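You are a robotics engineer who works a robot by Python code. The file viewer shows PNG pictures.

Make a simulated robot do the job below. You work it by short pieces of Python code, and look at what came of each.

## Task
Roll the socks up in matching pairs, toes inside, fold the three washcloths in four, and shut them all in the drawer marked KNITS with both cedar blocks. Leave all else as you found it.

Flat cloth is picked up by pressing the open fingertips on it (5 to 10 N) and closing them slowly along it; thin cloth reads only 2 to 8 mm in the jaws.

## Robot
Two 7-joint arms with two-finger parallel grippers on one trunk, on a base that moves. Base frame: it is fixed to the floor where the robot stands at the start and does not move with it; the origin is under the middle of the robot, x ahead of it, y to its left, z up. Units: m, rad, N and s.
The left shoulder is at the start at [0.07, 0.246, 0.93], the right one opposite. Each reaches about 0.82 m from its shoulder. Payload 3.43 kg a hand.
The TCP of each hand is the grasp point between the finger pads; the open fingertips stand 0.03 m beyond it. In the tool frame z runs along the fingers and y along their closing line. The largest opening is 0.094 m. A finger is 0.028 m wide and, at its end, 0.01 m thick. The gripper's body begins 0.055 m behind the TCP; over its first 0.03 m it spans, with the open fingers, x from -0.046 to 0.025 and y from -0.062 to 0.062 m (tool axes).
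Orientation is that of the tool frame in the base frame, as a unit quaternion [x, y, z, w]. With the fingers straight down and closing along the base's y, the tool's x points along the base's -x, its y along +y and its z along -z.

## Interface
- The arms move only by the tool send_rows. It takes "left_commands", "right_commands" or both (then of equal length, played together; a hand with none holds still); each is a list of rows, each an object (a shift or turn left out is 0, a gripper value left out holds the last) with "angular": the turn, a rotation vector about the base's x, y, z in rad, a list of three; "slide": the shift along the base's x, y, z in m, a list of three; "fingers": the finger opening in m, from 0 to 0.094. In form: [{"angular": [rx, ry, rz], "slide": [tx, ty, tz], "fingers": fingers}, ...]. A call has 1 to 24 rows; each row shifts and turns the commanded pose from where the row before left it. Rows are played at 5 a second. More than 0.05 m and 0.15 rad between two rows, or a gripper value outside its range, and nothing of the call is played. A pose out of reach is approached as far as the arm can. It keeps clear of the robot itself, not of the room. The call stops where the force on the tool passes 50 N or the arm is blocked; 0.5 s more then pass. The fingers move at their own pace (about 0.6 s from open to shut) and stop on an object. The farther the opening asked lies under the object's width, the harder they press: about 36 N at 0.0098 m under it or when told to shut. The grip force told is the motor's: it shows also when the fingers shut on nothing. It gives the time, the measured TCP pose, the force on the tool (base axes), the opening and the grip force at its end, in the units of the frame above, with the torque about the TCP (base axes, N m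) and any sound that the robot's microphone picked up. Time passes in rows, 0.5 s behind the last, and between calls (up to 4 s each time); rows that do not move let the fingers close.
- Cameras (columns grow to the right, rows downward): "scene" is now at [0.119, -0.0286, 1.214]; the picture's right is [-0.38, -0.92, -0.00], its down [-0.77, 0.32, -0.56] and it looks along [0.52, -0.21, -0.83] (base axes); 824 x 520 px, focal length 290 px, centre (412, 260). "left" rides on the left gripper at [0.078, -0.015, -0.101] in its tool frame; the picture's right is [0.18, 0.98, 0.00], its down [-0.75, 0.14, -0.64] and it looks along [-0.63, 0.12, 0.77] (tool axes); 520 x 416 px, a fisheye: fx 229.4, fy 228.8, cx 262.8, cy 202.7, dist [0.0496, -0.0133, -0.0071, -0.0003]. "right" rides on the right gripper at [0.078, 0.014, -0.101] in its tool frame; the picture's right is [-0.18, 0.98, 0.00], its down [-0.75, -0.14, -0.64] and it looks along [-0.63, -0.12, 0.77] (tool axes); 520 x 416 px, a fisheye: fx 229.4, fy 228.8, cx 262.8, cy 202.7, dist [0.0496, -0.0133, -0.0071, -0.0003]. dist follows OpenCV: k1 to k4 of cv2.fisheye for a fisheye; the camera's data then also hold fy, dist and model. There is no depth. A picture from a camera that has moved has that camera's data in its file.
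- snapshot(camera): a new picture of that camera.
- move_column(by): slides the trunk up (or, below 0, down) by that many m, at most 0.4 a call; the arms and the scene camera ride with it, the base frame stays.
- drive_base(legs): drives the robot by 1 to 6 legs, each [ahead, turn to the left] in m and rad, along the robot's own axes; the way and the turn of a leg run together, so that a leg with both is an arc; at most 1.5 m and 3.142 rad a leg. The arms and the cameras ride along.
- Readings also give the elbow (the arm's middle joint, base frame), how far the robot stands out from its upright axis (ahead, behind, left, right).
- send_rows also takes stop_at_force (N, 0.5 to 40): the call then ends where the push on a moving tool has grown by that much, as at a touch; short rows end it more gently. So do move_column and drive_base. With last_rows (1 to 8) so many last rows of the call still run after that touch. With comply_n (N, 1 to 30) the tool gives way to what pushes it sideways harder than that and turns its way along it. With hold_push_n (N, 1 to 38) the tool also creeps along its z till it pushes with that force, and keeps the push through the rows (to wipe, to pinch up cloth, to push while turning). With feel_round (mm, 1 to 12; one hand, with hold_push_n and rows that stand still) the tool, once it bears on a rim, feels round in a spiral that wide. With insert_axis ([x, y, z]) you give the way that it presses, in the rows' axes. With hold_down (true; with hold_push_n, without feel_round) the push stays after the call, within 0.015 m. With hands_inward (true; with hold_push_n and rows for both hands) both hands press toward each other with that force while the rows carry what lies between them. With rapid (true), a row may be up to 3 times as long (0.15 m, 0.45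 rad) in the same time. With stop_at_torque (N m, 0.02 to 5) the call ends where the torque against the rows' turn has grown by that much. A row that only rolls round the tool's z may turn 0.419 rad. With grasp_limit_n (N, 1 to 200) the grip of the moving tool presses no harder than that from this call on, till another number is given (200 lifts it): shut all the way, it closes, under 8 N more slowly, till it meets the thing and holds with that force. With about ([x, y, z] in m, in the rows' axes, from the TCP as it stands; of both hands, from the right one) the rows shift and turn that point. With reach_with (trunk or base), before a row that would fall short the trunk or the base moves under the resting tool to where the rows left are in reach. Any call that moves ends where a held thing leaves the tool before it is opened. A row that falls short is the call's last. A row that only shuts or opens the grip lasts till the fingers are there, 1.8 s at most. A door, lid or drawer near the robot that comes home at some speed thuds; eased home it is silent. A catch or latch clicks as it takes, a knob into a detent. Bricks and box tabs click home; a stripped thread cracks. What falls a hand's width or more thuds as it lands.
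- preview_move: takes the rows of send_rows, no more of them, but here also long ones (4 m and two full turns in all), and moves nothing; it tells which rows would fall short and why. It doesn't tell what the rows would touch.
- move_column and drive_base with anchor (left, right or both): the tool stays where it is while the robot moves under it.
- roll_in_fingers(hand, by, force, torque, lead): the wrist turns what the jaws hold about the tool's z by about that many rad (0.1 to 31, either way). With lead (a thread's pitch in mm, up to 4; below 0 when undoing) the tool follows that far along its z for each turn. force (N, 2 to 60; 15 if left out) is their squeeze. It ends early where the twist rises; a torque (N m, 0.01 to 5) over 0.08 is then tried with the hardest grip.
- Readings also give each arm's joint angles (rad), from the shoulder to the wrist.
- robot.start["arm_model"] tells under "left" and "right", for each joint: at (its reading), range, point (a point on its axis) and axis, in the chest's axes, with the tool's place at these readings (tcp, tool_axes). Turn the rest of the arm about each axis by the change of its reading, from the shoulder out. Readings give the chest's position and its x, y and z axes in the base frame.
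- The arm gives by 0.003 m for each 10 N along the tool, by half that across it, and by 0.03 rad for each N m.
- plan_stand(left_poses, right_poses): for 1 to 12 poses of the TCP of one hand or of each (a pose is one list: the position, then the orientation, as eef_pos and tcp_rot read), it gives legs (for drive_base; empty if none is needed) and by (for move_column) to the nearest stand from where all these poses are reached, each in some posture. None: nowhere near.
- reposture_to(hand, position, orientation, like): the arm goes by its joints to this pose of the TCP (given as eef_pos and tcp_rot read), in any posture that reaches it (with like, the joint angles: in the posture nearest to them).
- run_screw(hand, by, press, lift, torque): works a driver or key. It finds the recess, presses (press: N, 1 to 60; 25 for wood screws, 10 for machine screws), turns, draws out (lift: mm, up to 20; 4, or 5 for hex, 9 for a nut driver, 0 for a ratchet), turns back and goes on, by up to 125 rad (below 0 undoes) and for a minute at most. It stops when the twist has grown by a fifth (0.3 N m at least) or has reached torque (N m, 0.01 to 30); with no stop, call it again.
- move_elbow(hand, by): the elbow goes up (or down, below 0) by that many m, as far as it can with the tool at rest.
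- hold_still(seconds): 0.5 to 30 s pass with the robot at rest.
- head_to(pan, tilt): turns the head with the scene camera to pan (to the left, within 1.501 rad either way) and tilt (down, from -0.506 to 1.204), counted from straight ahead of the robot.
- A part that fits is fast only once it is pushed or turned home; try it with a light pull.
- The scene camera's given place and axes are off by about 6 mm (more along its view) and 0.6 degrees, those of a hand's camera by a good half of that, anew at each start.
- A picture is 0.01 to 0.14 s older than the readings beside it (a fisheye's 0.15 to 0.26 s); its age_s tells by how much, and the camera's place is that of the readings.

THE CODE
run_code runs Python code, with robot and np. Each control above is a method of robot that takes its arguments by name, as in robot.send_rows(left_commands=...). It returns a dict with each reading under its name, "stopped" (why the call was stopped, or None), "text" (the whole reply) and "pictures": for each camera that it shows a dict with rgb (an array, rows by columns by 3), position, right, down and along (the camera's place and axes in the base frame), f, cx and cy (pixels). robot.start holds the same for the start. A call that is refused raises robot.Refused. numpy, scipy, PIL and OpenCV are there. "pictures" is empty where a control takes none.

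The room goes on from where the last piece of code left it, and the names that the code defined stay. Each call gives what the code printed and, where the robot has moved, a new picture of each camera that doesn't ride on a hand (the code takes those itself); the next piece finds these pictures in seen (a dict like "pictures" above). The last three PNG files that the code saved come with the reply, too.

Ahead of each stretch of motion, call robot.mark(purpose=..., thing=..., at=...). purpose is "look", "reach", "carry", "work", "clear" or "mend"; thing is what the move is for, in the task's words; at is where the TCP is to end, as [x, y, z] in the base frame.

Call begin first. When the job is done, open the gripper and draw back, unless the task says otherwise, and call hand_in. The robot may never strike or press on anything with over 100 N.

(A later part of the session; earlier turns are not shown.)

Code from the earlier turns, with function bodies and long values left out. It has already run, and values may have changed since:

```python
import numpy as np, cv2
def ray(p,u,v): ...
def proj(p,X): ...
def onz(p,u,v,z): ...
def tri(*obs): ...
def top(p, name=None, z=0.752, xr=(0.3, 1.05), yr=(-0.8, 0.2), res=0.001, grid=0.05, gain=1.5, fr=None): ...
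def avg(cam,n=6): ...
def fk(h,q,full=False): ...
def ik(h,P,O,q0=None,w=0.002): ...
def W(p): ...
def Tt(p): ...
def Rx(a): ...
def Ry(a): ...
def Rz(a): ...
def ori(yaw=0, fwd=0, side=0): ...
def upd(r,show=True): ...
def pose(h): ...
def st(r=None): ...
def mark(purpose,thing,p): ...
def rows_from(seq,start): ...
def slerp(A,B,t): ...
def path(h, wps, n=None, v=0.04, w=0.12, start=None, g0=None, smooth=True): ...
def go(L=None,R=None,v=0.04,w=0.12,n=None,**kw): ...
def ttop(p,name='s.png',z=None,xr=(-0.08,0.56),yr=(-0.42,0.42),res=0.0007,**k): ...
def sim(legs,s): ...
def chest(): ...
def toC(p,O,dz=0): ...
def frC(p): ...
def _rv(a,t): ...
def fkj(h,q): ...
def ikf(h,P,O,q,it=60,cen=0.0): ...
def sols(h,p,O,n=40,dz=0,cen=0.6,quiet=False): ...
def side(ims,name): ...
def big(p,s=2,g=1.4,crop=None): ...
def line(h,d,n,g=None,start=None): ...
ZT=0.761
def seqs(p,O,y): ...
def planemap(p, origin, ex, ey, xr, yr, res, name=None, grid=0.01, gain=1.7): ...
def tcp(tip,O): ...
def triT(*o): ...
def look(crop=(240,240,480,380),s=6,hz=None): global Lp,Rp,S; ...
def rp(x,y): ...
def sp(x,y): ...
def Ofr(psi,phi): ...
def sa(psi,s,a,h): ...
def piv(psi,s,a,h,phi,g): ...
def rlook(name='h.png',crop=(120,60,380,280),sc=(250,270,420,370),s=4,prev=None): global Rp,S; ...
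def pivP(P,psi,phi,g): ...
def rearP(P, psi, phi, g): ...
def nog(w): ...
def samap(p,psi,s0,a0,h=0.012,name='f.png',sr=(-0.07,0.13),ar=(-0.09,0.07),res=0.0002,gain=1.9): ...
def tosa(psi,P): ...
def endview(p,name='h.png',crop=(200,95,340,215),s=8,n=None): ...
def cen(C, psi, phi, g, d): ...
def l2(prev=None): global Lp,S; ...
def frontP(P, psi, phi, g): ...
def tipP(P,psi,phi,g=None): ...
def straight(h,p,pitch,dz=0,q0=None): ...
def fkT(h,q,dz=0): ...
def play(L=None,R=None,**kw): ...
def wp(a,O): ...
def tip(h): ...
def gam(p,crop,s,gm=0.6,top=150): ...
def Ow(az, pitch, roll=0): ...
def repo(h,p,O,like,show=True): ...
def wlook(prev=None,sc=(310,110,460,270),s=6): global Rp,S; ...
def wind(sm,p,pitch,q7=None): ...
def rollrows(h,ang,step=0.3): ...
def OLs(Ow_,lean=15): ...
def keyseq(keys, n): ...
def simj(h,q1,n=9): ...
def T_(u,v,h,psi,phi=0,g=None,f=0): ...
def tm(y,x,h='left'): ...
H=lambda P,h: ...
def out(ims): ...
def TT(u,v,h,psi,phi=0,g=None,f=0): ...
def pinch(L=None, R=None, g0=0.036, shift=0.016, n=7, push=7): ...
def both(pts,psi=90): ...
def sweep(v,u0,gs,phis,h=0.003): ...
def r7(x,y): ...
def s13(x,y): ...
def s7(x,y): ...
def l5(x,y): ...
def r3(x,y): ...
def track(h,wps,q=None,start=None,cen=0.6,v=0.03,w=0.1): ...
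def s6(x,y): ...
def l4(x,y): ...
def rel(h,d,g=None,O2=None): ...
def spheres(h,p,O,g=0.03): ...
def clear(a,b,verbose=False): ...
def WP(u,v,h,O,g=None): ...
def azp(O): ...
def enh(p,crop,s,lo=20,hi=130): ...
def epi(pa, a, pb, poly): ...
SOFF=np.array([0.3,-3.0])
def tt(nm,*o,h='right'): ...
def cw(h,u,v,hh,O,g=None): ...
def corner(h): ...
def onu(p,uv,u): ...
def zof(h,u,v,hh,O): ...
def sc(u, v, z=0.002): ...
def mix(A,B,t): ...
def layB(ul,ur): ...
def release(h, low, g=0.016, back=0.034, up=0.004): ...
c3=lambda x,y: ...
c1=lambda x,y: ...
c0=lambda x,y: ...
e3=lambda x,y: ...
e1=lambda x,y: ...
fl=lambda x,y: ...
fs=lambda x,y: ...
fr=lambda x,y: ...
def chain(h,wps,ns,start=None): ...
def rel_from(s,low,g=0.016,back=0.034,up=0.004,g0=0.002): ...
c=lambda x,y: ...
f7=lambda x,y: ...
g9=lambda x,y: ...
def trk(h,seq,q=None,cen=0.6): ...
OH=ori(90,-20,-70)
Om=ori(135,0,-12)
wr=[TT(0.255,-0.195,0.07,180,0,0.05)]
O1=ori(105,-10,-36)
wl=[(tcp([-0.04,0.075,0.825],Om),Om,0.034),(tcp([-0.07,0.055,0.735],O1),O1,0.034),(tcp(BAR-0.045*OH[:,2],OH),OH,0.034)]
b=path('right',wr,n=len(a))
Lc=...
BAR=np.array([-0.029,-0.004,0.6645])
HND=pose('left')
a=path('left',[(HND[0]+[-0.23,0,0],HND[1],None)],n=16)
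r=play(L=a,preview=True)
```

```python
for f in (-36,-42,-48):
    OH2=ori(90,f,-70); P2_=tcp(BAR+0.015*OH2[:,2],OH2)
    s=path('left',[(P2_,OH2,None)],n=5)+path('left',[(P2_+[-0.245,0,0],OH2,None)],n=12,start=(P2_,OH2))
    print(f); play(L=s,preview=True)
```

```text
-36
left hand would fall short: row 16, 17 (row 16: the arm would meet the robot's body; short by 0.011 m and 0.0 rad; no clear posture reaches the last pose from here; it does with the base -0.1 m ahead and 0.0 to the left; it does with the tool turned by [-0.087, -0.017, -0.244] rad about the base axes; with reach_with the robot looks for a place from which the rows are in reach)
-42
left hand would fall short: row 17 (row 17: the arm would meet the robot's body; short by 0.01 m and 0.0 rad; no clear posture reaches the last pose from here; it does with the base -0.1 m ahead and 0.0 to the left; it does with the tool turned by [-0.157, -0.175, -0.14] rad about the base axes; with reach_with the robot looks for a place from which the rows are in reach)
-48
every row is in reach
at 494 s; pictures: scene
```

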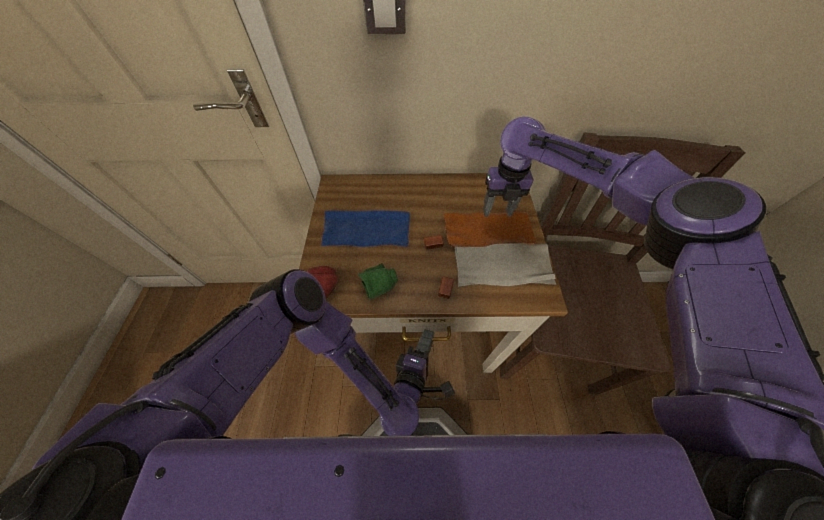

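```python
OH2=ori(90,-50,-70); P2_=tcp(BAR+0.016*OH2[:,2],OH2)
p,O=pose('left')
s=[(p,O,0.018)]+[(x,y,0.018) for x,y,_ in path('left',[(P2_,OH2,None)],n=5)]+[(P2_,OH2,0.0)]
mark('mend','drawer marked KNITS: grip angle',P2_); play(L=s)
HND=pose('left')
a=path('left',[(HND[0]+[-0.225,0,0],HND[1],None)],n=16)
mark('work','drawer marked KNITS: open',a[-1][0])
r=play(L=a,comply_n=10)
print(r['text'][:600])
S=avg('scene',8)
out([gam(S,(260,280,600,445),5.5,0.7,200)])
```

```text
["left joints allow a turn about the tool's z of: [2.443, -2.269]"]
  L [-0.0378  0.0071  0.667 ] z [ 0.6  -0.77 -0.22] y [-0.34  0.   -0.94] gap 0.0142 gF 36.2 F [-4.1, 1.7, -5.3] q [ 1.27 -0.05  0.32  1.65 -1.26  1.63  0.84]
  R [ 0.2524 -0.1946  0.8614] z [-0.  0. -1.] y [-0. -1. -0.] gap 0.051 gF 0.0 F [0.0, -0.1, -0.6] q [ 1.67  0.43  1.08  0.95 -0.78 -1.51 -2.26]
["left joints allow a turn about the tool's z of: [3.142, -2.793]"]
  L [-0.2592  0.0082  0.6669] z [ 0.61 -0.76 -0.21] y [-0.34 -0.   -0.94] gap 0.0142 gF 35.8 F [0.1, 4.6, -9.2] q [ 0.83 -0.04  0.34  1.78 -1.63  2.1   0.17]
  R [ 0.2524 -0.1945  0.8613] z [-0.  0. -1.] y [-0. -1. -0.] gap 0.051 gF 0.1 F [0.0, 0.2, -0.7] q [ 1.67  0.43  1.08  0.95 -0.78 -1.51 -2.26]
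clock: 500.9
left_eef_pos: [0.2102, -0.3052, 0.6669]
left_tcp_rot: [-0.416, 0.659, -0.6, 0.181]
left_wrist_force: [0.1, 4.6, -9.2]
left_ft_torque: [-0.08, -0.18, 0.08]
left_finger_gap: 0.0142
left_gripper_force: 35.8
left_joint angles: [0.826, -0.035, 0.335, 1.775, -1.627, 2.096, 0.171]
left_elbow: [0.291, -0.033, 0.91]
right_eef_pos: [0.7501, -0.4112, 0.8613]
right_tcp_rot: [0.996, 0.091, -0.002, -0.002]
right_wrist_force: [0.0, 0.2, -0.7]
right_ft_torque: [-0.01, -0.01, 0.01]
right_finger_gap: 0.051
right_gripper_force: 0.1
right_joint angles: [1.672, 0.431, 1.084, 0.953, -0.778, -1.511, -2.
at 501 s; pictures: scene, p087.png
```

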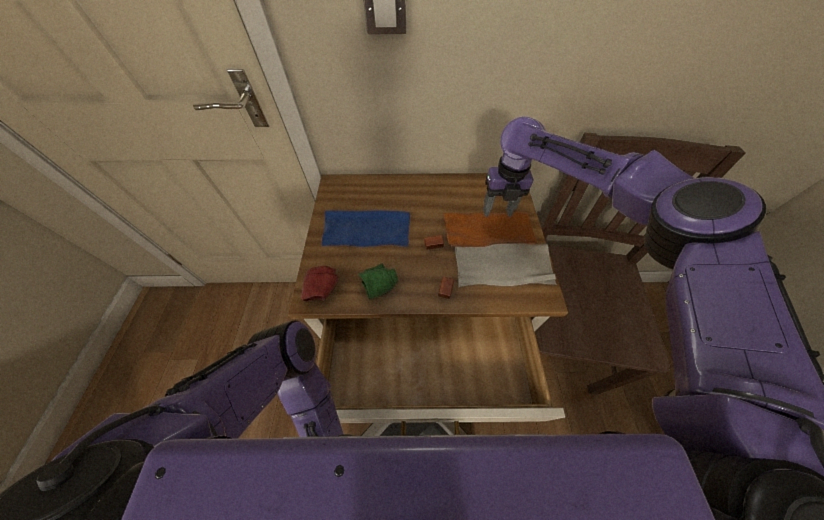

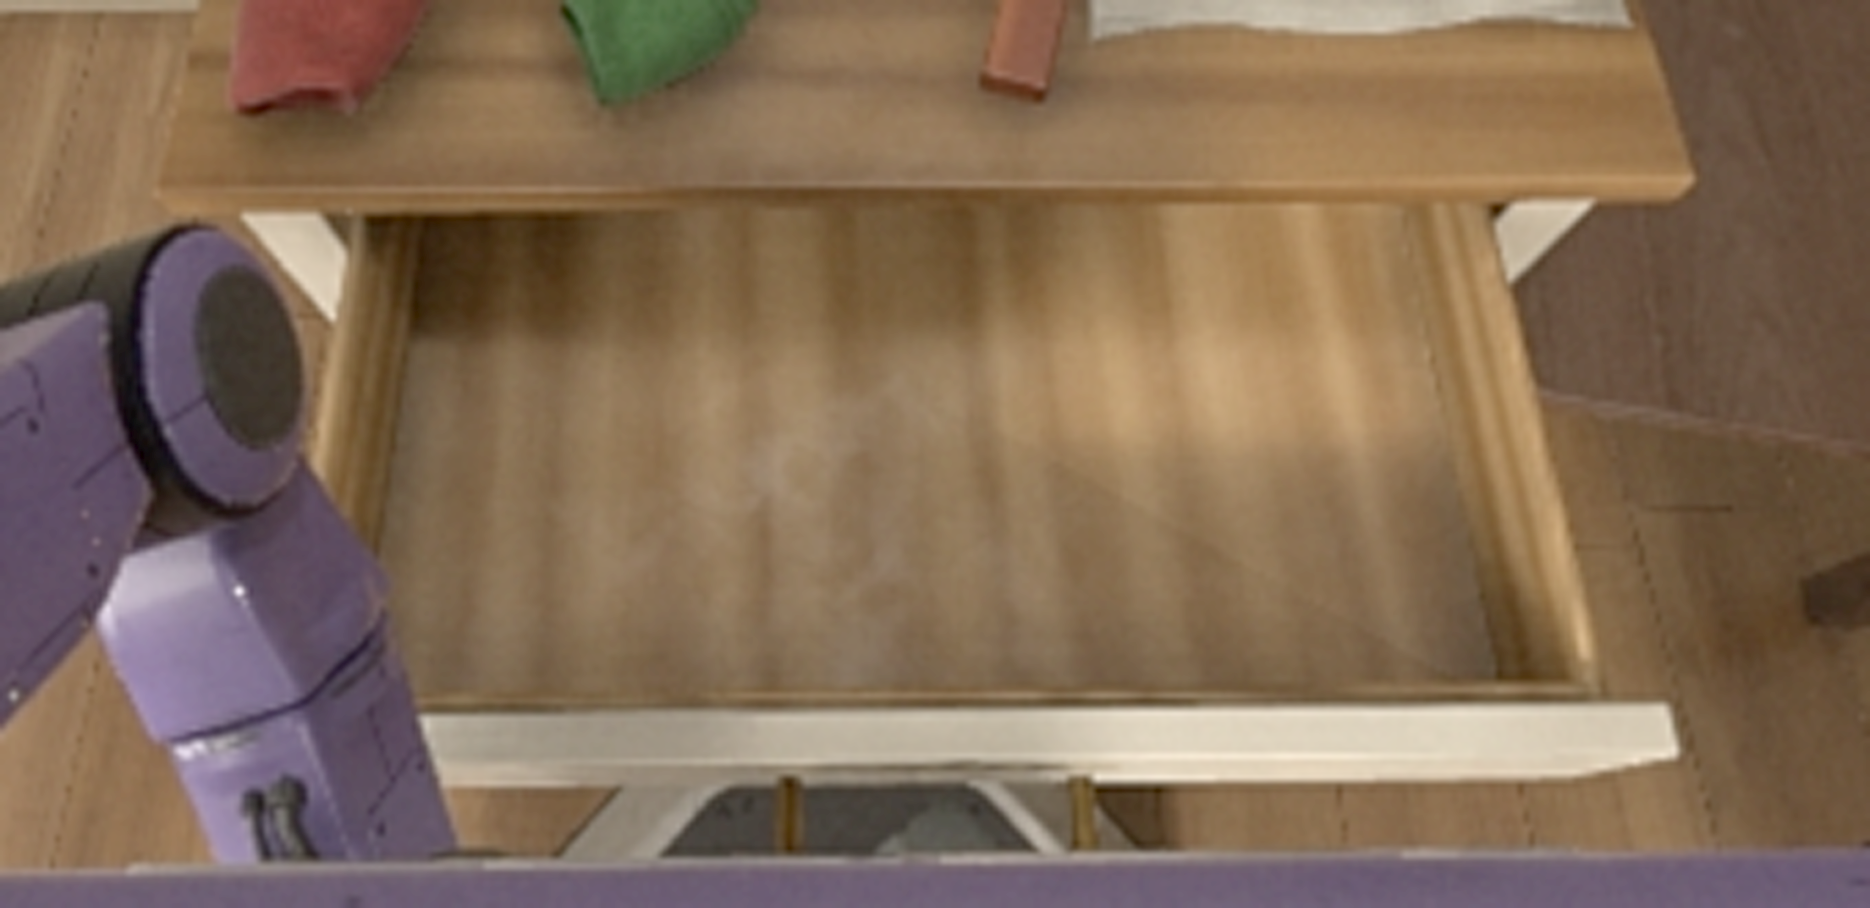

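```python
Sd=S
f5=lambda x,y:(260+x/5.5-.5+SOFF[0],280+y/5.5-.5+SOFF[1])
for z in (0.62,0.635,0.65): print('floor',z,[Tt(onz(S,*f5(*q),z)).round(3) for q in [(378,560),(412,290),(1497,675),(1420,270),(900,688)]])
for z in (0.70,0.72,0.735): print('top',z,[Tt(onz(S,*f5(*q),z)).round(3) for q in [(318,440),(350,230),(1585,680),(1478,210),(900,695),(900,710),(900,765),(1668,704),(1678,755)]])
Rr=avg('right',6)
out([planemap(Rr,[0,0,ZT+0.004],[0,-1,0],[-1,0,0],(0.04,0.35),(-0.35,-0.05),0.0003,grid=0.02,gain=1.3),gam(Rr,(0,0,520,416),1.6,0.8,220)])
```

```text
floor 0.62 [array([-0.126,  0.248,  0.62 ]), array([0.004, 0.251, 0.62 ]), array([-0.175, -0.262,  0.62 ]), array([ 0.014, -0.265,  0.62 ]), array([-0.18 ,  0.006,  0.62 ])]
floor 0.635 [array([-0.129,  0.244,  0.635]), array([-0.001,  0.247,  0.635]), array([-0.177, -0.257,  0.635]), array([ 0.008, -0.259,  0.635]), array([-0.182,  0.007,  0.635])]
floor 0.65 [array([-0.131,  0.24 ,  0.65 ]), array([-0.007,  0.243,  0.65 ]), array([-0.179, -0.251,  0.65 ]), array([ 0.003, -0.254,  0.65 ]), array([-0.184,  0.007,  0.65 ])]
top 0.7 [array([-0.091,  0.261,  0.7  ]), array([0.005, 0.262, 0.7  ]), array([-0.187, -0.267,  0.7  ]), array([ 0.014, -0.268,  0.7  ]), array([-0.192,  0.009,  0.7  ]), array([-0.197,  0.009,  0.7  ]), array([-0.217,  0.01 ,  0.7  ]), array([-0.196, -0.298,  0.7  ]), array([-0.214, -0.297,  0.7  ])]
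top 0.72 [array([-0.096,  0.254,  0.72 ]), array([-0.003,  0.256,  0.72 ]), array([-0.189, -0.259,  0.72 ]), array([ 0.006, -0.259,  0.72 ]), array([-0.194,  0.01 ,  0.72 ]), array([-0.199,  0.01 ,  0.72 ]), array([-0.218,  0.011,  0.72 ]), array([-0.198, -0.289,  0.72 ]), array([-0.215, -0.288,  0.72 ])]
top 0.735 [array([-0.1  ,  0.249,  0.735]), array([-0.009,  0.251,  0.735]), array([-0.191, -0.252,  0.735]), array([ 0.   , -0.253,  0.735]), array([-0.196,  0.011,  0.735]), array([-0.201,  0.011,  0.735]), array([-0.219,  0.011,  0.735]), array([-0.199, -0.282,  0.735]), array([-0.217, -0.281,  0.735])]
at 501 s; pictures: p088.png
```

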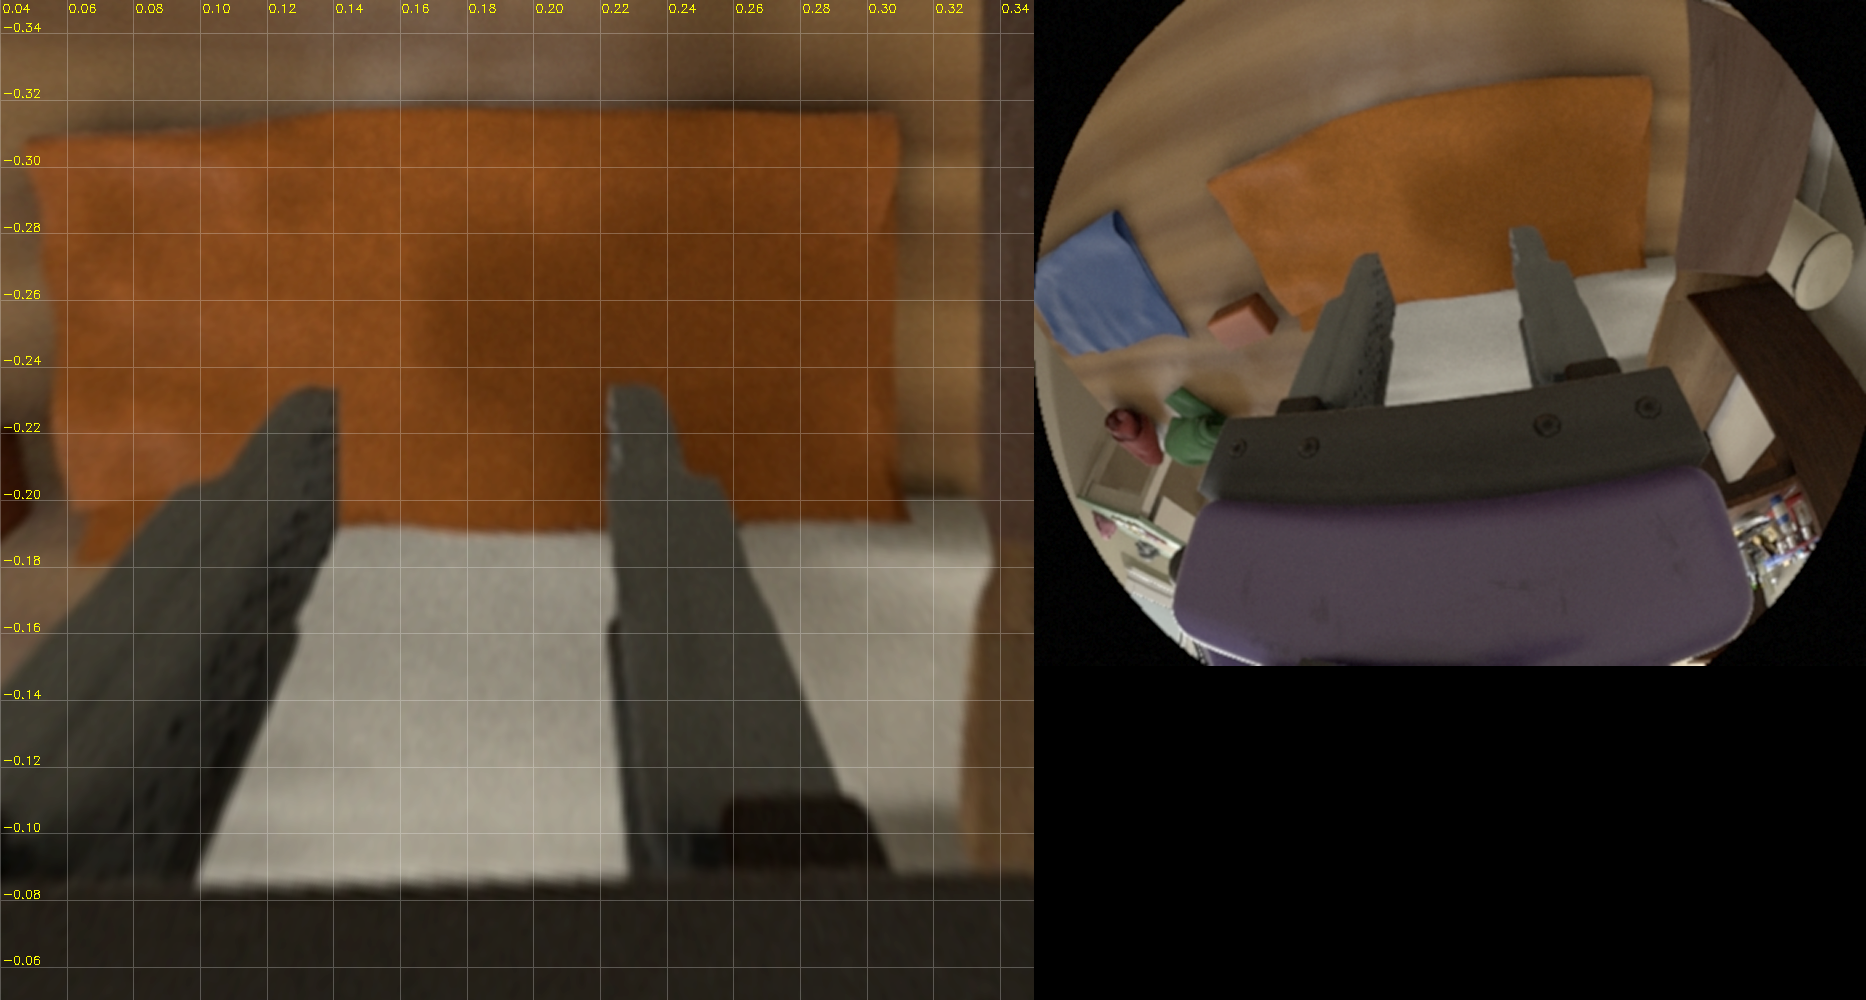

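```python
p,O=pose('left'); p1=p+[-0.018,0,0]
a0=chain('left',[(p1,O,None)],(3,))
O2=ori(90,-48,-62); O3=ori(120,-15,-30)
t1=p1+0.03*O[:,2]+[-0.022,0.05,0.004]
a1=[(p1,O,0.034)]+path('left',[(tcp(t1,O),O,0.034),(tcp([-0.28,0.085,0.775],O2),O2,0.04),(tcp([-0.12,0.13,0.835],O3),O3,0.045),TT(0.258,0.165,0.07,180,0,0.048)],start=(p1,O),g0=0.034,v=0.045,w=0.13)
print(len(a1)); e,mm,dq,q,els=trk('left',a0+a1); print(e,mm,dq,q.round(2)); play(L=(a0+a1)[:24],preview=True)
for p_,O_,g in a1: print((p_+0.03*O_[:,2]).round(3),(p_+O_@[0.088,0.014,-0.11]).round(3),(p_-0.19*O_[:,2]).round(3))
```

```text
25
0.10504993355854626 0.0 0.35934173344133186 [1.47 0.24 1.49 0.81 1.04 1.72 0.05]
left hand would fall short: row 11, 12, 13, 14, 15, 16, 17, 18, 19, 20, 21, 22 (row 11: joint 4 at its end (1 is at the shoulder); short by 0.007 m and 0.035 rad; another posture of the arm reaches the last pose; with reach_with the robot looks for a place from which the rows are in reach)
[-0.259 -0.015  0.66 ] [-0.412  0.035  0.7  ] [-0.393  0.153  0.708]
[-0.268  0.005  0.662] [-0.421  0.055  0.702] [-0.402  0.173  0.709]
[-0.281  0.04   0.674] [-0.434  0.089  0.716] [-0.414  0.207  0.724]
[-0.28   0.057  0.714] [-0.431  0.105  0.764] [-0.413  0.223  0.771]
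[-0.28   0.075  0.753] [-0.429  0.121  0.811] [-0.411  0.239  0.818]
[-0.272  0.087  0.778] [-0.419  0.125  0.845] [-0.406  0.244  0.853]
[-0.253  0.092  0.784] [-0.397  0.113  0.863] [-0.397  0.232  0.873]
[-0.234  0.096  0.791] [-0.374  0.101  0.88 ] [-0.385  0.219  0.894]
[-0.216  0.101  0.797] [-0.349  0.089  0.896] [-0.37   0.206  0.914]
[-0.198  0.106  0.803] [-0.322  0.078  0.911] [-0.353  0.191  0.935]
[-0.181  0.112  0.81 ] [-0.293  0.068  0.924] [-0.333  0.177  0.954]
[-0.164  0.117  0.816] [-0.262  0.059  0.937] [-0.311  0.163  0.973]
[-0.147  0.122  0.823] [-0.231  0.052  0.949] [-0.287  0.149  0.991]
[-0.131  0.127  0.83 ] [-0.198  0.046  0.959] [-0.26   0.135  1.008]
[-0.108  0.131  0.835] [-0.157  0.043  0.966] [-0.225  0.125  1.021]
[-0.069  0.136  0.834] [-0.102  0.048  0.971] [-0.176  0.124  1.026]
[-0.03   0.14   0.833] [-0.046  0.054  0.974] [-0.125  0.124  1.031]
[0.008 0.144 0.833] [0.009 0.062 0.977] [-0.075  0.125  1.036]
[0.046 0.148 0.832] [0.064 0.072 0.979] [-0.023  0.128  1.04 ]
[0.085 0.151 0.832] [0.118 0.084 0.98 ] [0.028 0.131 1.043]
[0.123 0.155 0.831] [0.171 0.096 0.979] [0.08  0.137 1.046]
[0.162 0.158 0.831] [0.222 0.111 0.978] [0.131 0.143 1.048]
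[0.2   0.161 0.831] [0.273 0.126 0.976] [0.182 0.151 1.05 ]
[0.239 0.164 0.831] [0.322 0.143 0.973] [0.233 0.16  1.051]
[0.258 0.165 0.831] [0.346 0.151 0.971] [0.258 0.165 1.051]
at 501 s; pictures: scene
```

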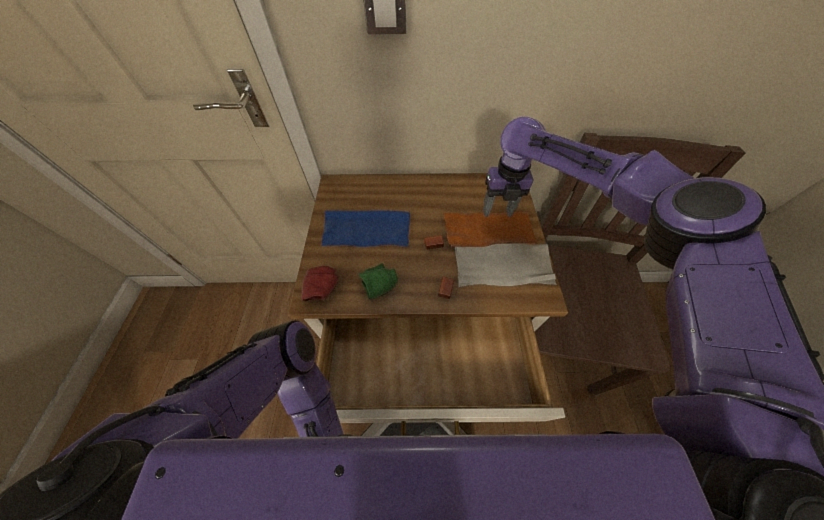

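```python
O2=ori(90,-48,-80); O3=ori(90,-35,-82); O4=ori(130,-10,-38)
a1=[(p1,O,0.034)]+path('left',[(tcp(t1,O),O,0.034),(tcp([-0.28,0.09,0.805],O2),O2,0.04),(tcp([0.0,0.08,0.855],O3),O3,0.045),(tcp([0.16,0.13,0.86],O4),O4,0.046),TT(0.258,0.165,0.07,180,0,0.048)],start=(p1,O),g0=0.034,v=0.046,w=0.135)
print(len(a1)); e,mm,dq,q,els=trk('left',a0+a1); print(e,mm,dq,q.round(2))
sq=(a0+a1); idx=np.unique(np.r_[np.linspace(0,len(sq)-1,24).round()].astype(int)); play(L=[sq[i] for i in idx],preview=True)
for (p_,O_,g),el in zip(a1,els[3:]): print((p_+0.03*O_[:,2]).round(3),(p_+O_@[0.088,0.014,-0.11]).round(3),(p_-0.19*O_[:,2]).round(3),el.round(2))
```

```text
31
2.7418465676297575e-08 0.08408497958048988 0.23031485589628464 [1.5  0.24 1.43 0.81 1.12 1.69 0.06]
every row is in reach
[-0.259 -0.015  0.66 ] [-0.412  0.035  0.7  ] [-0.393  0.153  0.708] [-0.19  0.35  0.88]
[-0.268  0.006  0.662] [-0.421  0.056  0.702] [-0.402  0.174  0.709] [-0.19  0.37  0.88]
[-0.281  0.04   0.678] [-0.435  0.09   0.715] [-0.416  0.208  0.723] [-0.2   0.4   0.89]
[-0.28   0.057  0.721] [-0.437  0.105  0.75 ] [-0.419  0.223  0.76 ] [-0.2   0.43  0.91]
[-0.28   0.074  0.764] [-0.438  0.121  0.786] [-0.422  0.239  0.796] [-0.21  0.46  0.93]
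[-0.277  0.09   0.806] [-0.436  0.135  0.819] [-0.422  0.253  0.831] [-0.22  0.49  0.95]
[-0.231  0.088  0.814] [-0.392  0.127  0.827] [-0.383  0.246  0.839] [-0.2   0.5   0.97]
[-0.186  0.087  0.822] [-0.348  0.119  0.834] [-0.343  0.238  0.847] [-0.19  0.5   0.99]
[-0.14   0.085  0.83 ] [-0.303  0.112  0.842] [-0.303  0.231  0.856] [-0.18  0.5   1.01]
[-0.094  0.083  0.838] [-0.259  0.104  0.849] [-0.262  0.223  0.864] [-0.17  0.5   1.02]
[-0.049  0.082  0.846] [-0.214  0.096  0.856] [-0.222  0.215  0.872] [-0.15  0.5   1.04]
[-0.003  0.08   0.854] [-0.169  0.089  0.864] [-0.181  0.207  0.88 ] [-0.14  0.49  1.05]
[0.017 0.085 0.855] [-0.147  0.077  0.877] [-0.171  0.193  0.894] [-0.13  0.49  1.05]
[0.035 0.09  0.856] [-0.126  0.065  0.891] [-0.159  0.178  0.91 ] [-0.13  0.48  1.05]
[0.052 0.095 0.856] [-0.101  0.054  0.905] [-0.145  0.163  0.926] [-0.12  0.47  1.05]
[0.069 0.101 0.857] [-0.075  0.044  0.918] [-0.128  0.148  0.942] [-0.11  0.46  1.06]
[0.085 0.106 0.857] [-0.046  0.035  0.93 ] [-0.108  0.133  0.959] [-0.1   0.45  1.06]
[0.101 0.111 0.857] [-0.016  0.028  0.941] [-0.085  0.119  0.975] [-0.09  0.44  1.07]
[0.116 0.116 0.858] [0.016 0.022 0.951] [-0.059  0.106  0.99 ] [-0.08  0.43  1.07]
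[0.131 0.121 0.858] [0.05  0.017 0.959] [-0.031  0.093  1.005] [-0.07  0.42  1.08]
[0.146 0.126 0.859] [0.084 0.015 0.966] [0.    0.083 1.018] [-0.06  0.4   1.09]
[0.16 0.13 0.86] [0.12  0.015 0.972] [0.033 0.074 1.031] [-0.05  0.39  1.11]
[0.172 0.135 0.856] [0.149 0.024 0.977] [0.06  0.078 1.037] [-0.05  0.39  1.11]
[0.183 0.14  0.852] [0.178 0.035 0.981] [0.087 0.083 1.042] [-0.05  0.38  1.11]
[0.194 0.145 0.848] [0.207 0.049 0.983] [0.115 0.091 1.046] [-0.05  0.38  1.11]
[0.206 0.149 0.845] [0.235 0.064 0.984] [0.142 0.101 1.05 ] [-0.05  0.37  1.11]
[0.217 0.153 0.841] [0.263 0.081 0.984] [0.169 0.113 1.052] [-0.04  0.37  1.11]
[0.229 0.157 0.838] [0.288 0.1   0.982] [0.196 0.126 1.053] [-0.04  0.36  1.11]
[0.24  0.16  0.835] [0.313 0.12  0.979] [0.221 0.14  1.053] [-0.04  0.35  1.11]
[0.252 0.163 0.832] [0.335 0.14  0.974] [0.246 0.157 1.052] [-0.04  0.33  1.1 ]
[0.258 0.165 0.831] [0.346 0.151 0.971] [0.258 0.165 1.051] [-0.04  0.32  1.1 ]
at 501 s; pictures: scene
```

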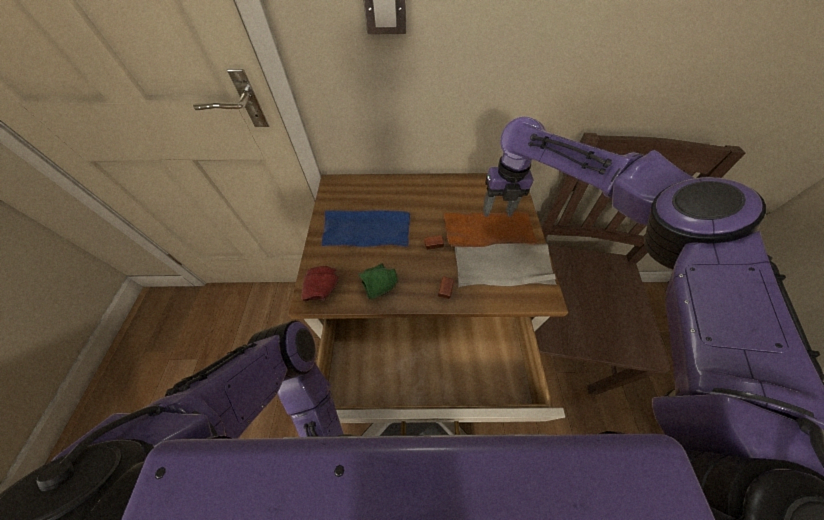

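```python
t1=p1+0.03*O[:,2]+[-0.032,0.062,0.002]
a1=[(p1,O,0.034)]+path('left',[(tcp(t1,O),O,0.034),(tcp([-0.285,0.095,0.805],O2),O2,0.04),(tcp([0.0,0.08,0.857],O3),O3,0.045),(tcp([0.16,0.13,0.86],O4),O4,0.046),TT(0.258,0.165,0.07,180,0,0.048)],start=(p1,O),g0=0.034,v=0.046,w=0.135)
mark('work','drawer marked KNITS: open',p1); play(L=a0,comply_n=10)
HND=pose('left'); print(HND[0]-p1)
n1=9
mark('clear','drawer marked KNITS',a1[n1-1][0]); play(L=a1[:n1],show=False)
b=path('right',[TT(0.257,-0.187,0.006,180,0,0.046)],n=6); a=a1[n1:]
b=line('right',[0,0,0],len(a)-len(b))+b
mark('reach','orange and blue washcloths',b[-1][0]); play(L=a,R=b)
S=avg('scene',6); Rr=avg('right',4); Lc=avg('left',6)
out([gam(Rr,(100,20,440,300),2.6,0.8,200),planemap(Lc,[0,0,ZT+0.004],[0,-1,0],[-1,0,0],(-0.32,-0.01),(-0.35,-0.12),0.0003,grid=0.02,gain=1.5)])
```

```text
["left joints allow a turn about the tool's z of: [3.142, -2.793]"]
  L [-0.2768  0.0083  0.6669] z [ 0.61 -0.76 -0.21] y [-0.34 -0.   -0.94] gap 0.0142 gF 36.3 F [0.8, 5.3, -9.4] q [ 0.78 -0.03  0.34  1.76 -1.66  2.12  0.13]
  R [ 0.2522 -0.1946  0.8614] z [-0.  0. -1.] y [-0. -1. -0.] gap 0.051 gF 0.1 F [0.1, -0.4, -0.6] q [ 1.67  0.43  1.08  0.95 -0.78 -1.51 -2.26]
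[0.00032643 0.00012281 0.        ]
["left hand out of reach, approached as far as the arm can: row 4 (row 4: the arm would meet the robot's body; short by 0.036 m and 0.035 rad)", "left joints allow a turn about the tool's z of: [0.0, -2.793]"]
  L [-0.3091  0.066   0.6771] z [ 0.61 -0.77 -0.22] y [-0.34  0.   -0.94] gap 0.0342 gF 0.1 F [-1.3, 0.5, -0.4] q [ 0.73  0.11  0.27  1.84 -1.89  2.22  0.01]
  R [ 0.2518 -0.1949  0.8617] z [-0.  0. -1.] y [-0. -1. -0.] gap 0.051 gF 0.0 F [0.3, 0.6, -0.3] q [ 1.67  0.43  1.08  0.95 -0.78 -1.51 -2.26]
Traceback (most recent call last):
  File "code229", line 6, in <module>
    mark('clear','drawer marked KNITS',a1[n1-1][0]); play(L=a1[:n1],show=False)
                                                     ~~~~^^^^^^^^^^^^^^^^^^^^^^
  File "code60", line 7, in play
    raise RuntimeError('move fell short')
RuntimeError: move fell short
at 505 s; pictures: scene
```

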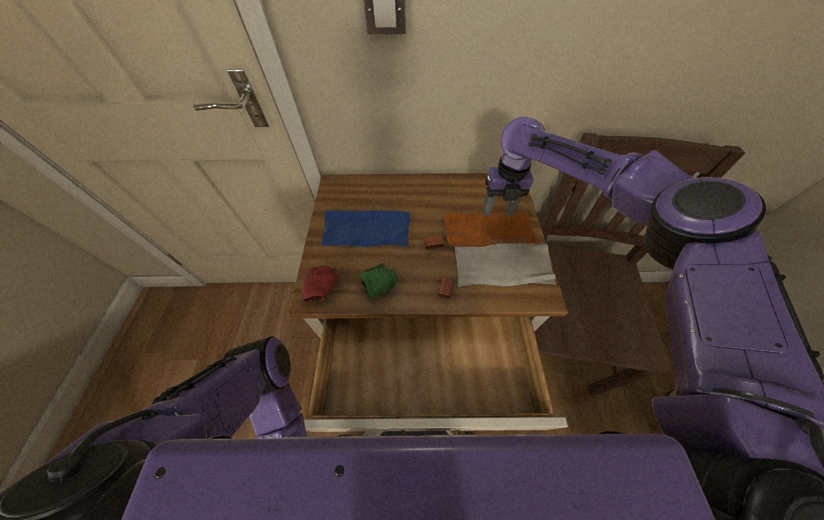

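```python
p,O=pose('left')
a=path('left',[(tcp([-0.284,0.095,0.69],O),O,0.034),(tcp([-0.272,0.105,0.805],O2),O2,0.04),(tcp([0.0,0.08,0.857],O3),O3,0.045),(tcp([0.16,0.13,0.86],O4),O4,0.046),TT(0.258,0.165,0.07,180,0,0.048)],v=0.046,w=0.135)
print(len(a)); r=play(L=a[:24],preview=True)
if 'every row is in reach' in r['text']:
    b=path('right',[TT(0.257,-0.187,0.006,180,0,0.046)],n=6)
    b=line('right',[0,0,0],len(a)-len(b))+b
    mark('reach','orange and blue washcloths',b[-1][0]); play(L=a,R=b)
    S=avg('scene',6); Rr=avg('right',4); Lc=avg('left',6)
    out([gam(Rr,(100,20,440,300),2.6,0.8,200),planemap(Lc,[0,0,ZT+0.004],[0,-1,0],[-1,0,0],(-0.32,-0.01),(-0.35,-0.12),0.0003,grid=0.02,gain=1.5)])
```

```text
29
every row is in reach
["left joints allow a turn about the tool's z of: [2.967, -2.967]", "right joints allow a turn about the tool's z of: [5.76, -0.698]"]
  L [0.2581 0.1644 0.8605] z [-0.    0.01 -1.  ] y [ 0.   -1.   -0.01] gap 0.047 gF 0.1 F [-1.7, 0.2, 1.2] q [1.51 0.22 1.4  0.79 1.15 1.68 0.06]
  R [ 0.2573 -0.1872  0.7975] z [ 0.01 -0.   -1.  ] y [-0. -1.  0.] gap 0.0449 gF 0.0 F [0.1, -0.1, -0.8] q [ 1.54  0.33  1.06  0.8  -0.82 -1.4  -2.34]
at 512 s; pictures: scene, p089.png
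```

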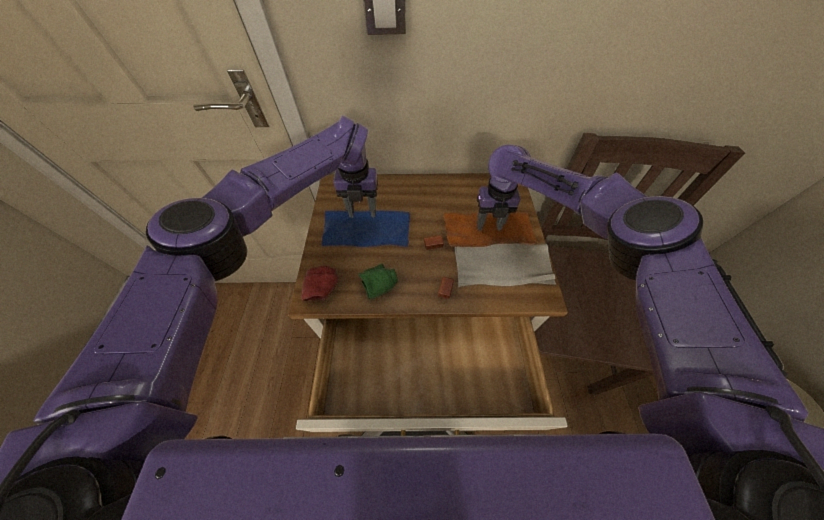

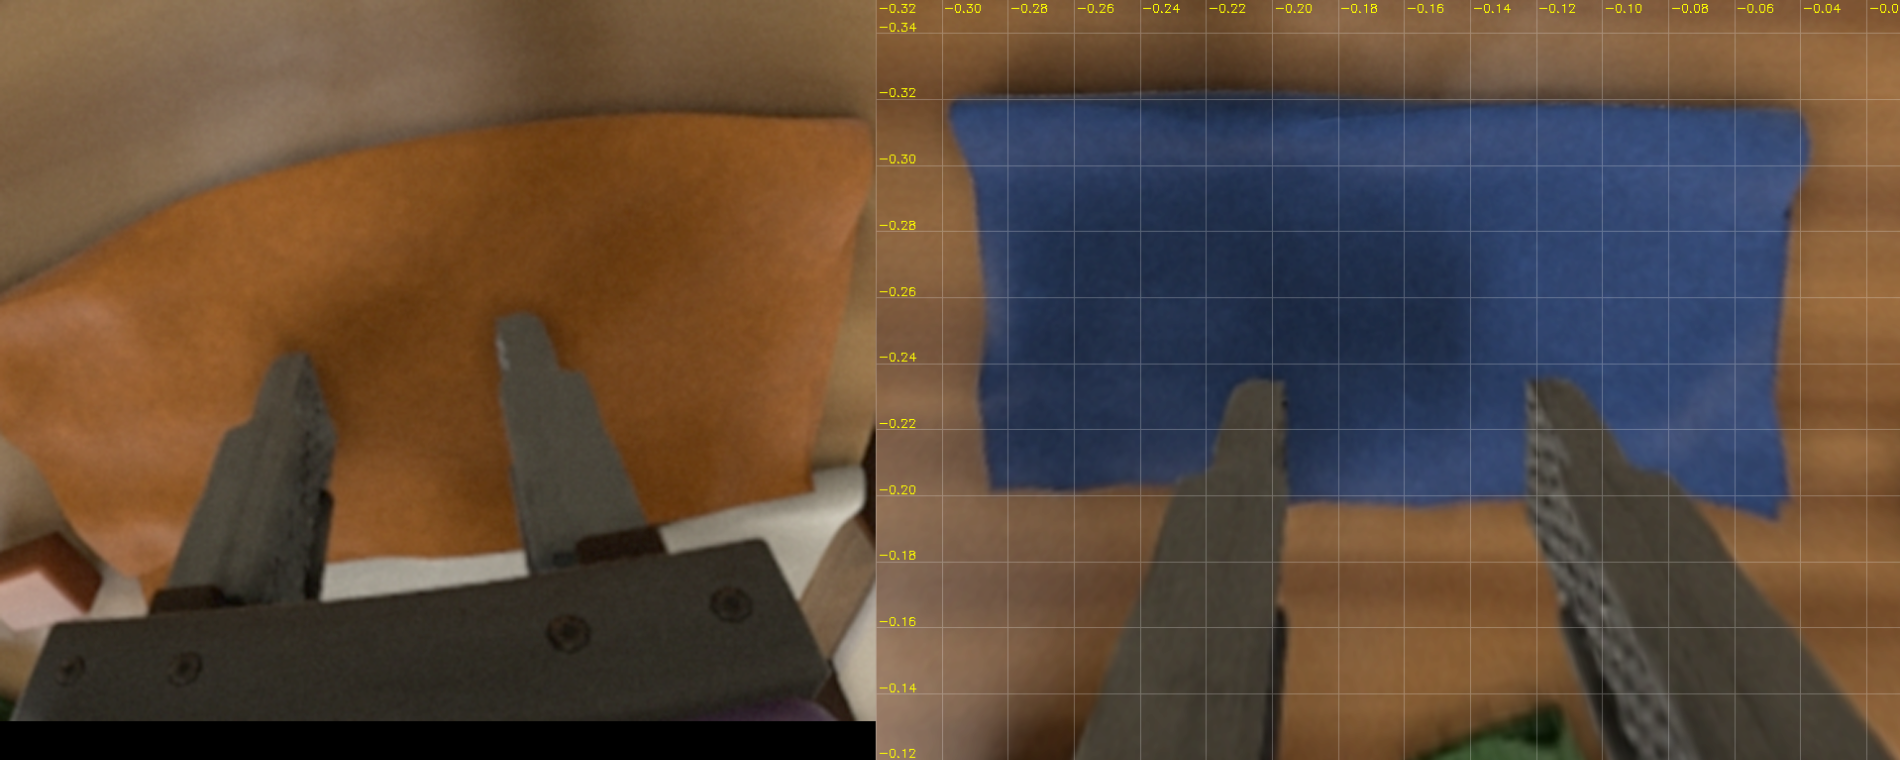

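```python
mark('work','orange washcloth: fold in four',pose('right')[0])
pinch(R=1,g0=0.045,shift=0.0,n=8,push=7)
S=avg('scene',6); Rr=avg('right',4)
out([gam(Rr,(60,20,460,300),2.6,0.8,200),gam(S,(430,180,570,290),6,0.8,220)])
```

```text
["right joints allow a turn about the tool's z of: [5.76, -0.698]"]
  L [0.2576 0.1647 0.861 ] z [ 0.    0.01 -1.  ] y [-0.   -1.   -0.01] gap 0.047 gF 0.1 F [-0.4, 0.4, 1.0] q [1.51 0.22 1.39 0.79 1.15 1.68 0.06]
  R [ 0.2576 -0.1877  0.7917] z [ 0.01 -0.   -1.  ] y [ 0. -1.  0.] gap 0.009 gF 36.7 F [-0.6, -0.3, 7.3] q [ 1.53  0.32  1.05  0.78 -0.81 -1.38 -2.36]
at 516 s; pictures: scene, p090.png
```

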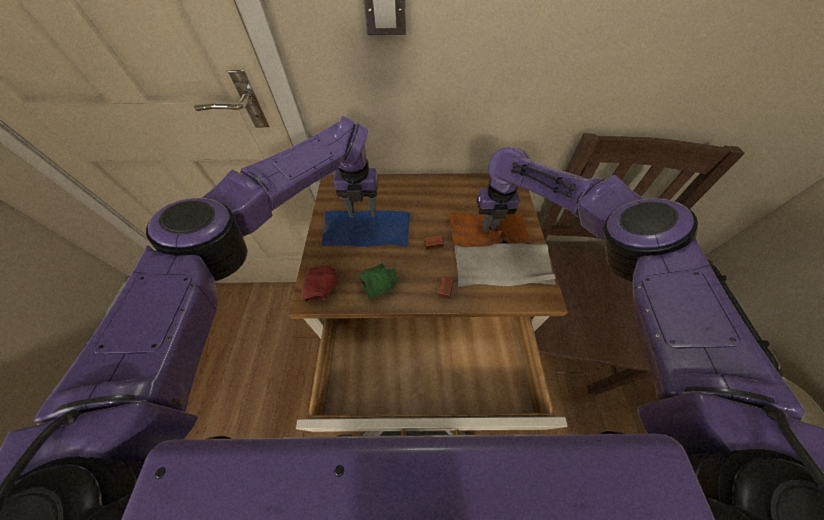

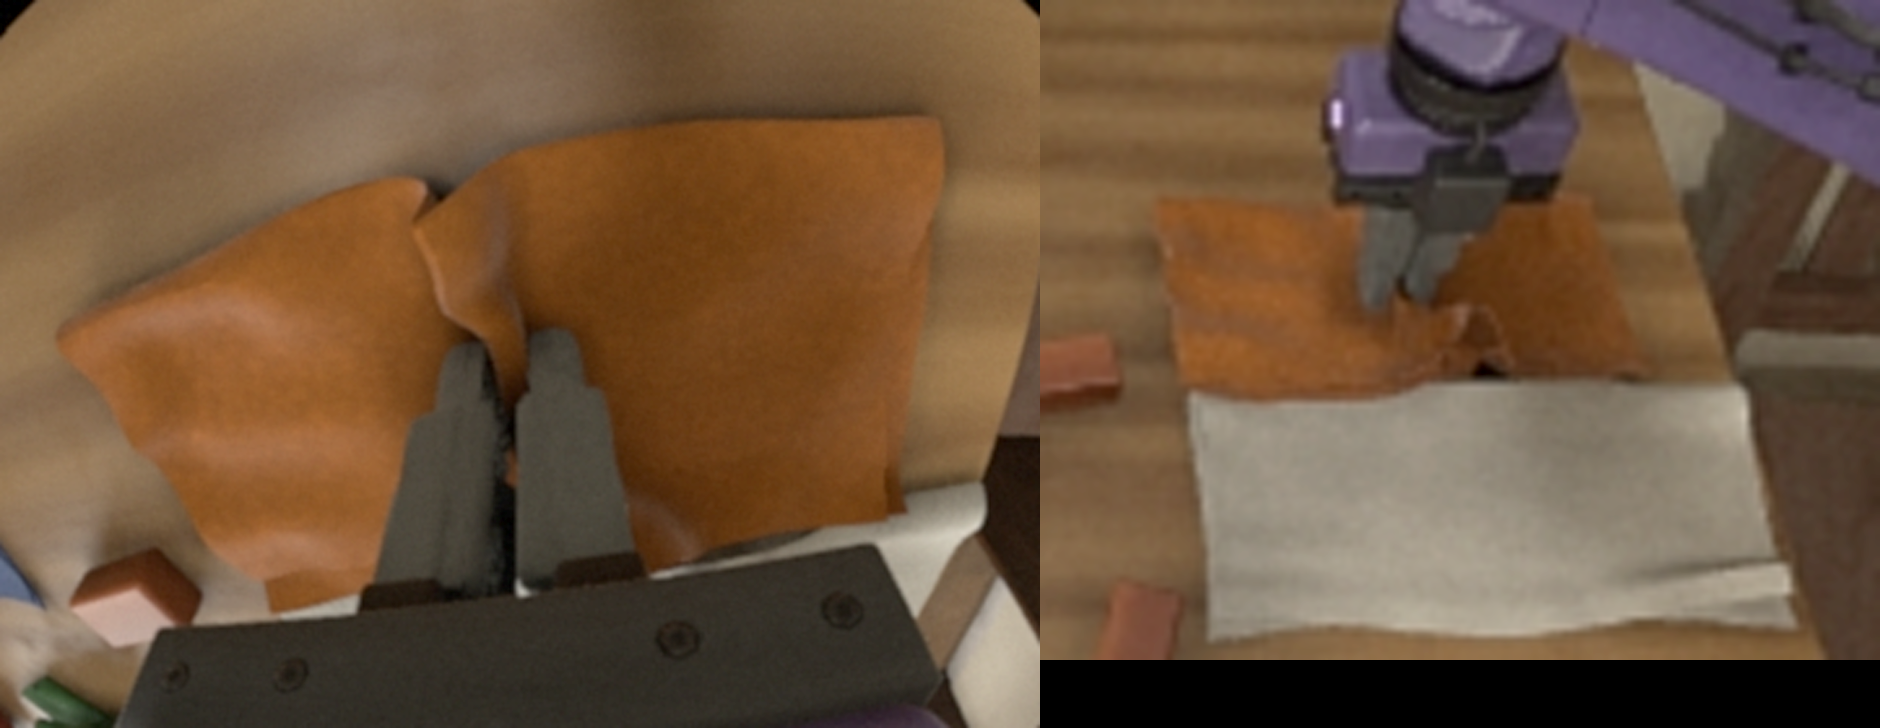

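```python
b=path('right',[TT(0.257,-0.187,0.10,180,0),TT(0.235,-0.187,0.155,180,0)],v=0.02)
mark('work','orange washcloth: fold in four',b[-1][0]); play(R=b)
S=avg('scene',6); Rr=avg('right',4); Lc=avg('left',4)
out([gam(Rr,(120,0,420,260),2.6,0.8,200),gam(S,(440,150,560,280),6,0.8,220)])
out([gam(Lc,(320,60,520,320),3,0.7,200)])
```

```text
["right joints allow a turn about the tool's z of: [5.934, -1.047]"]
  L [0.2585 0.1644 0.8604] z [ 0.    0.01 -1.  ] y [-0.   -1.   -0.01] gap 0.047 gF 0.0 F [-0.6, 0.0, -0.2] q [1.51 0.22 1.39 0.79 1.15 1.68 0.06]
  R [ 0.235  -0.1872  0.9418] z [ 0.  0. -1.] y [-0. -1. -0.] gap 0.0087 gF 35.6 F [0.9, 0.1, -0.3] q [ 1.86  0.49  1.05  1.13 -0.68 -1.62 -2.14]
at 520 s; pictures: scene, p091.png, p092.png
```

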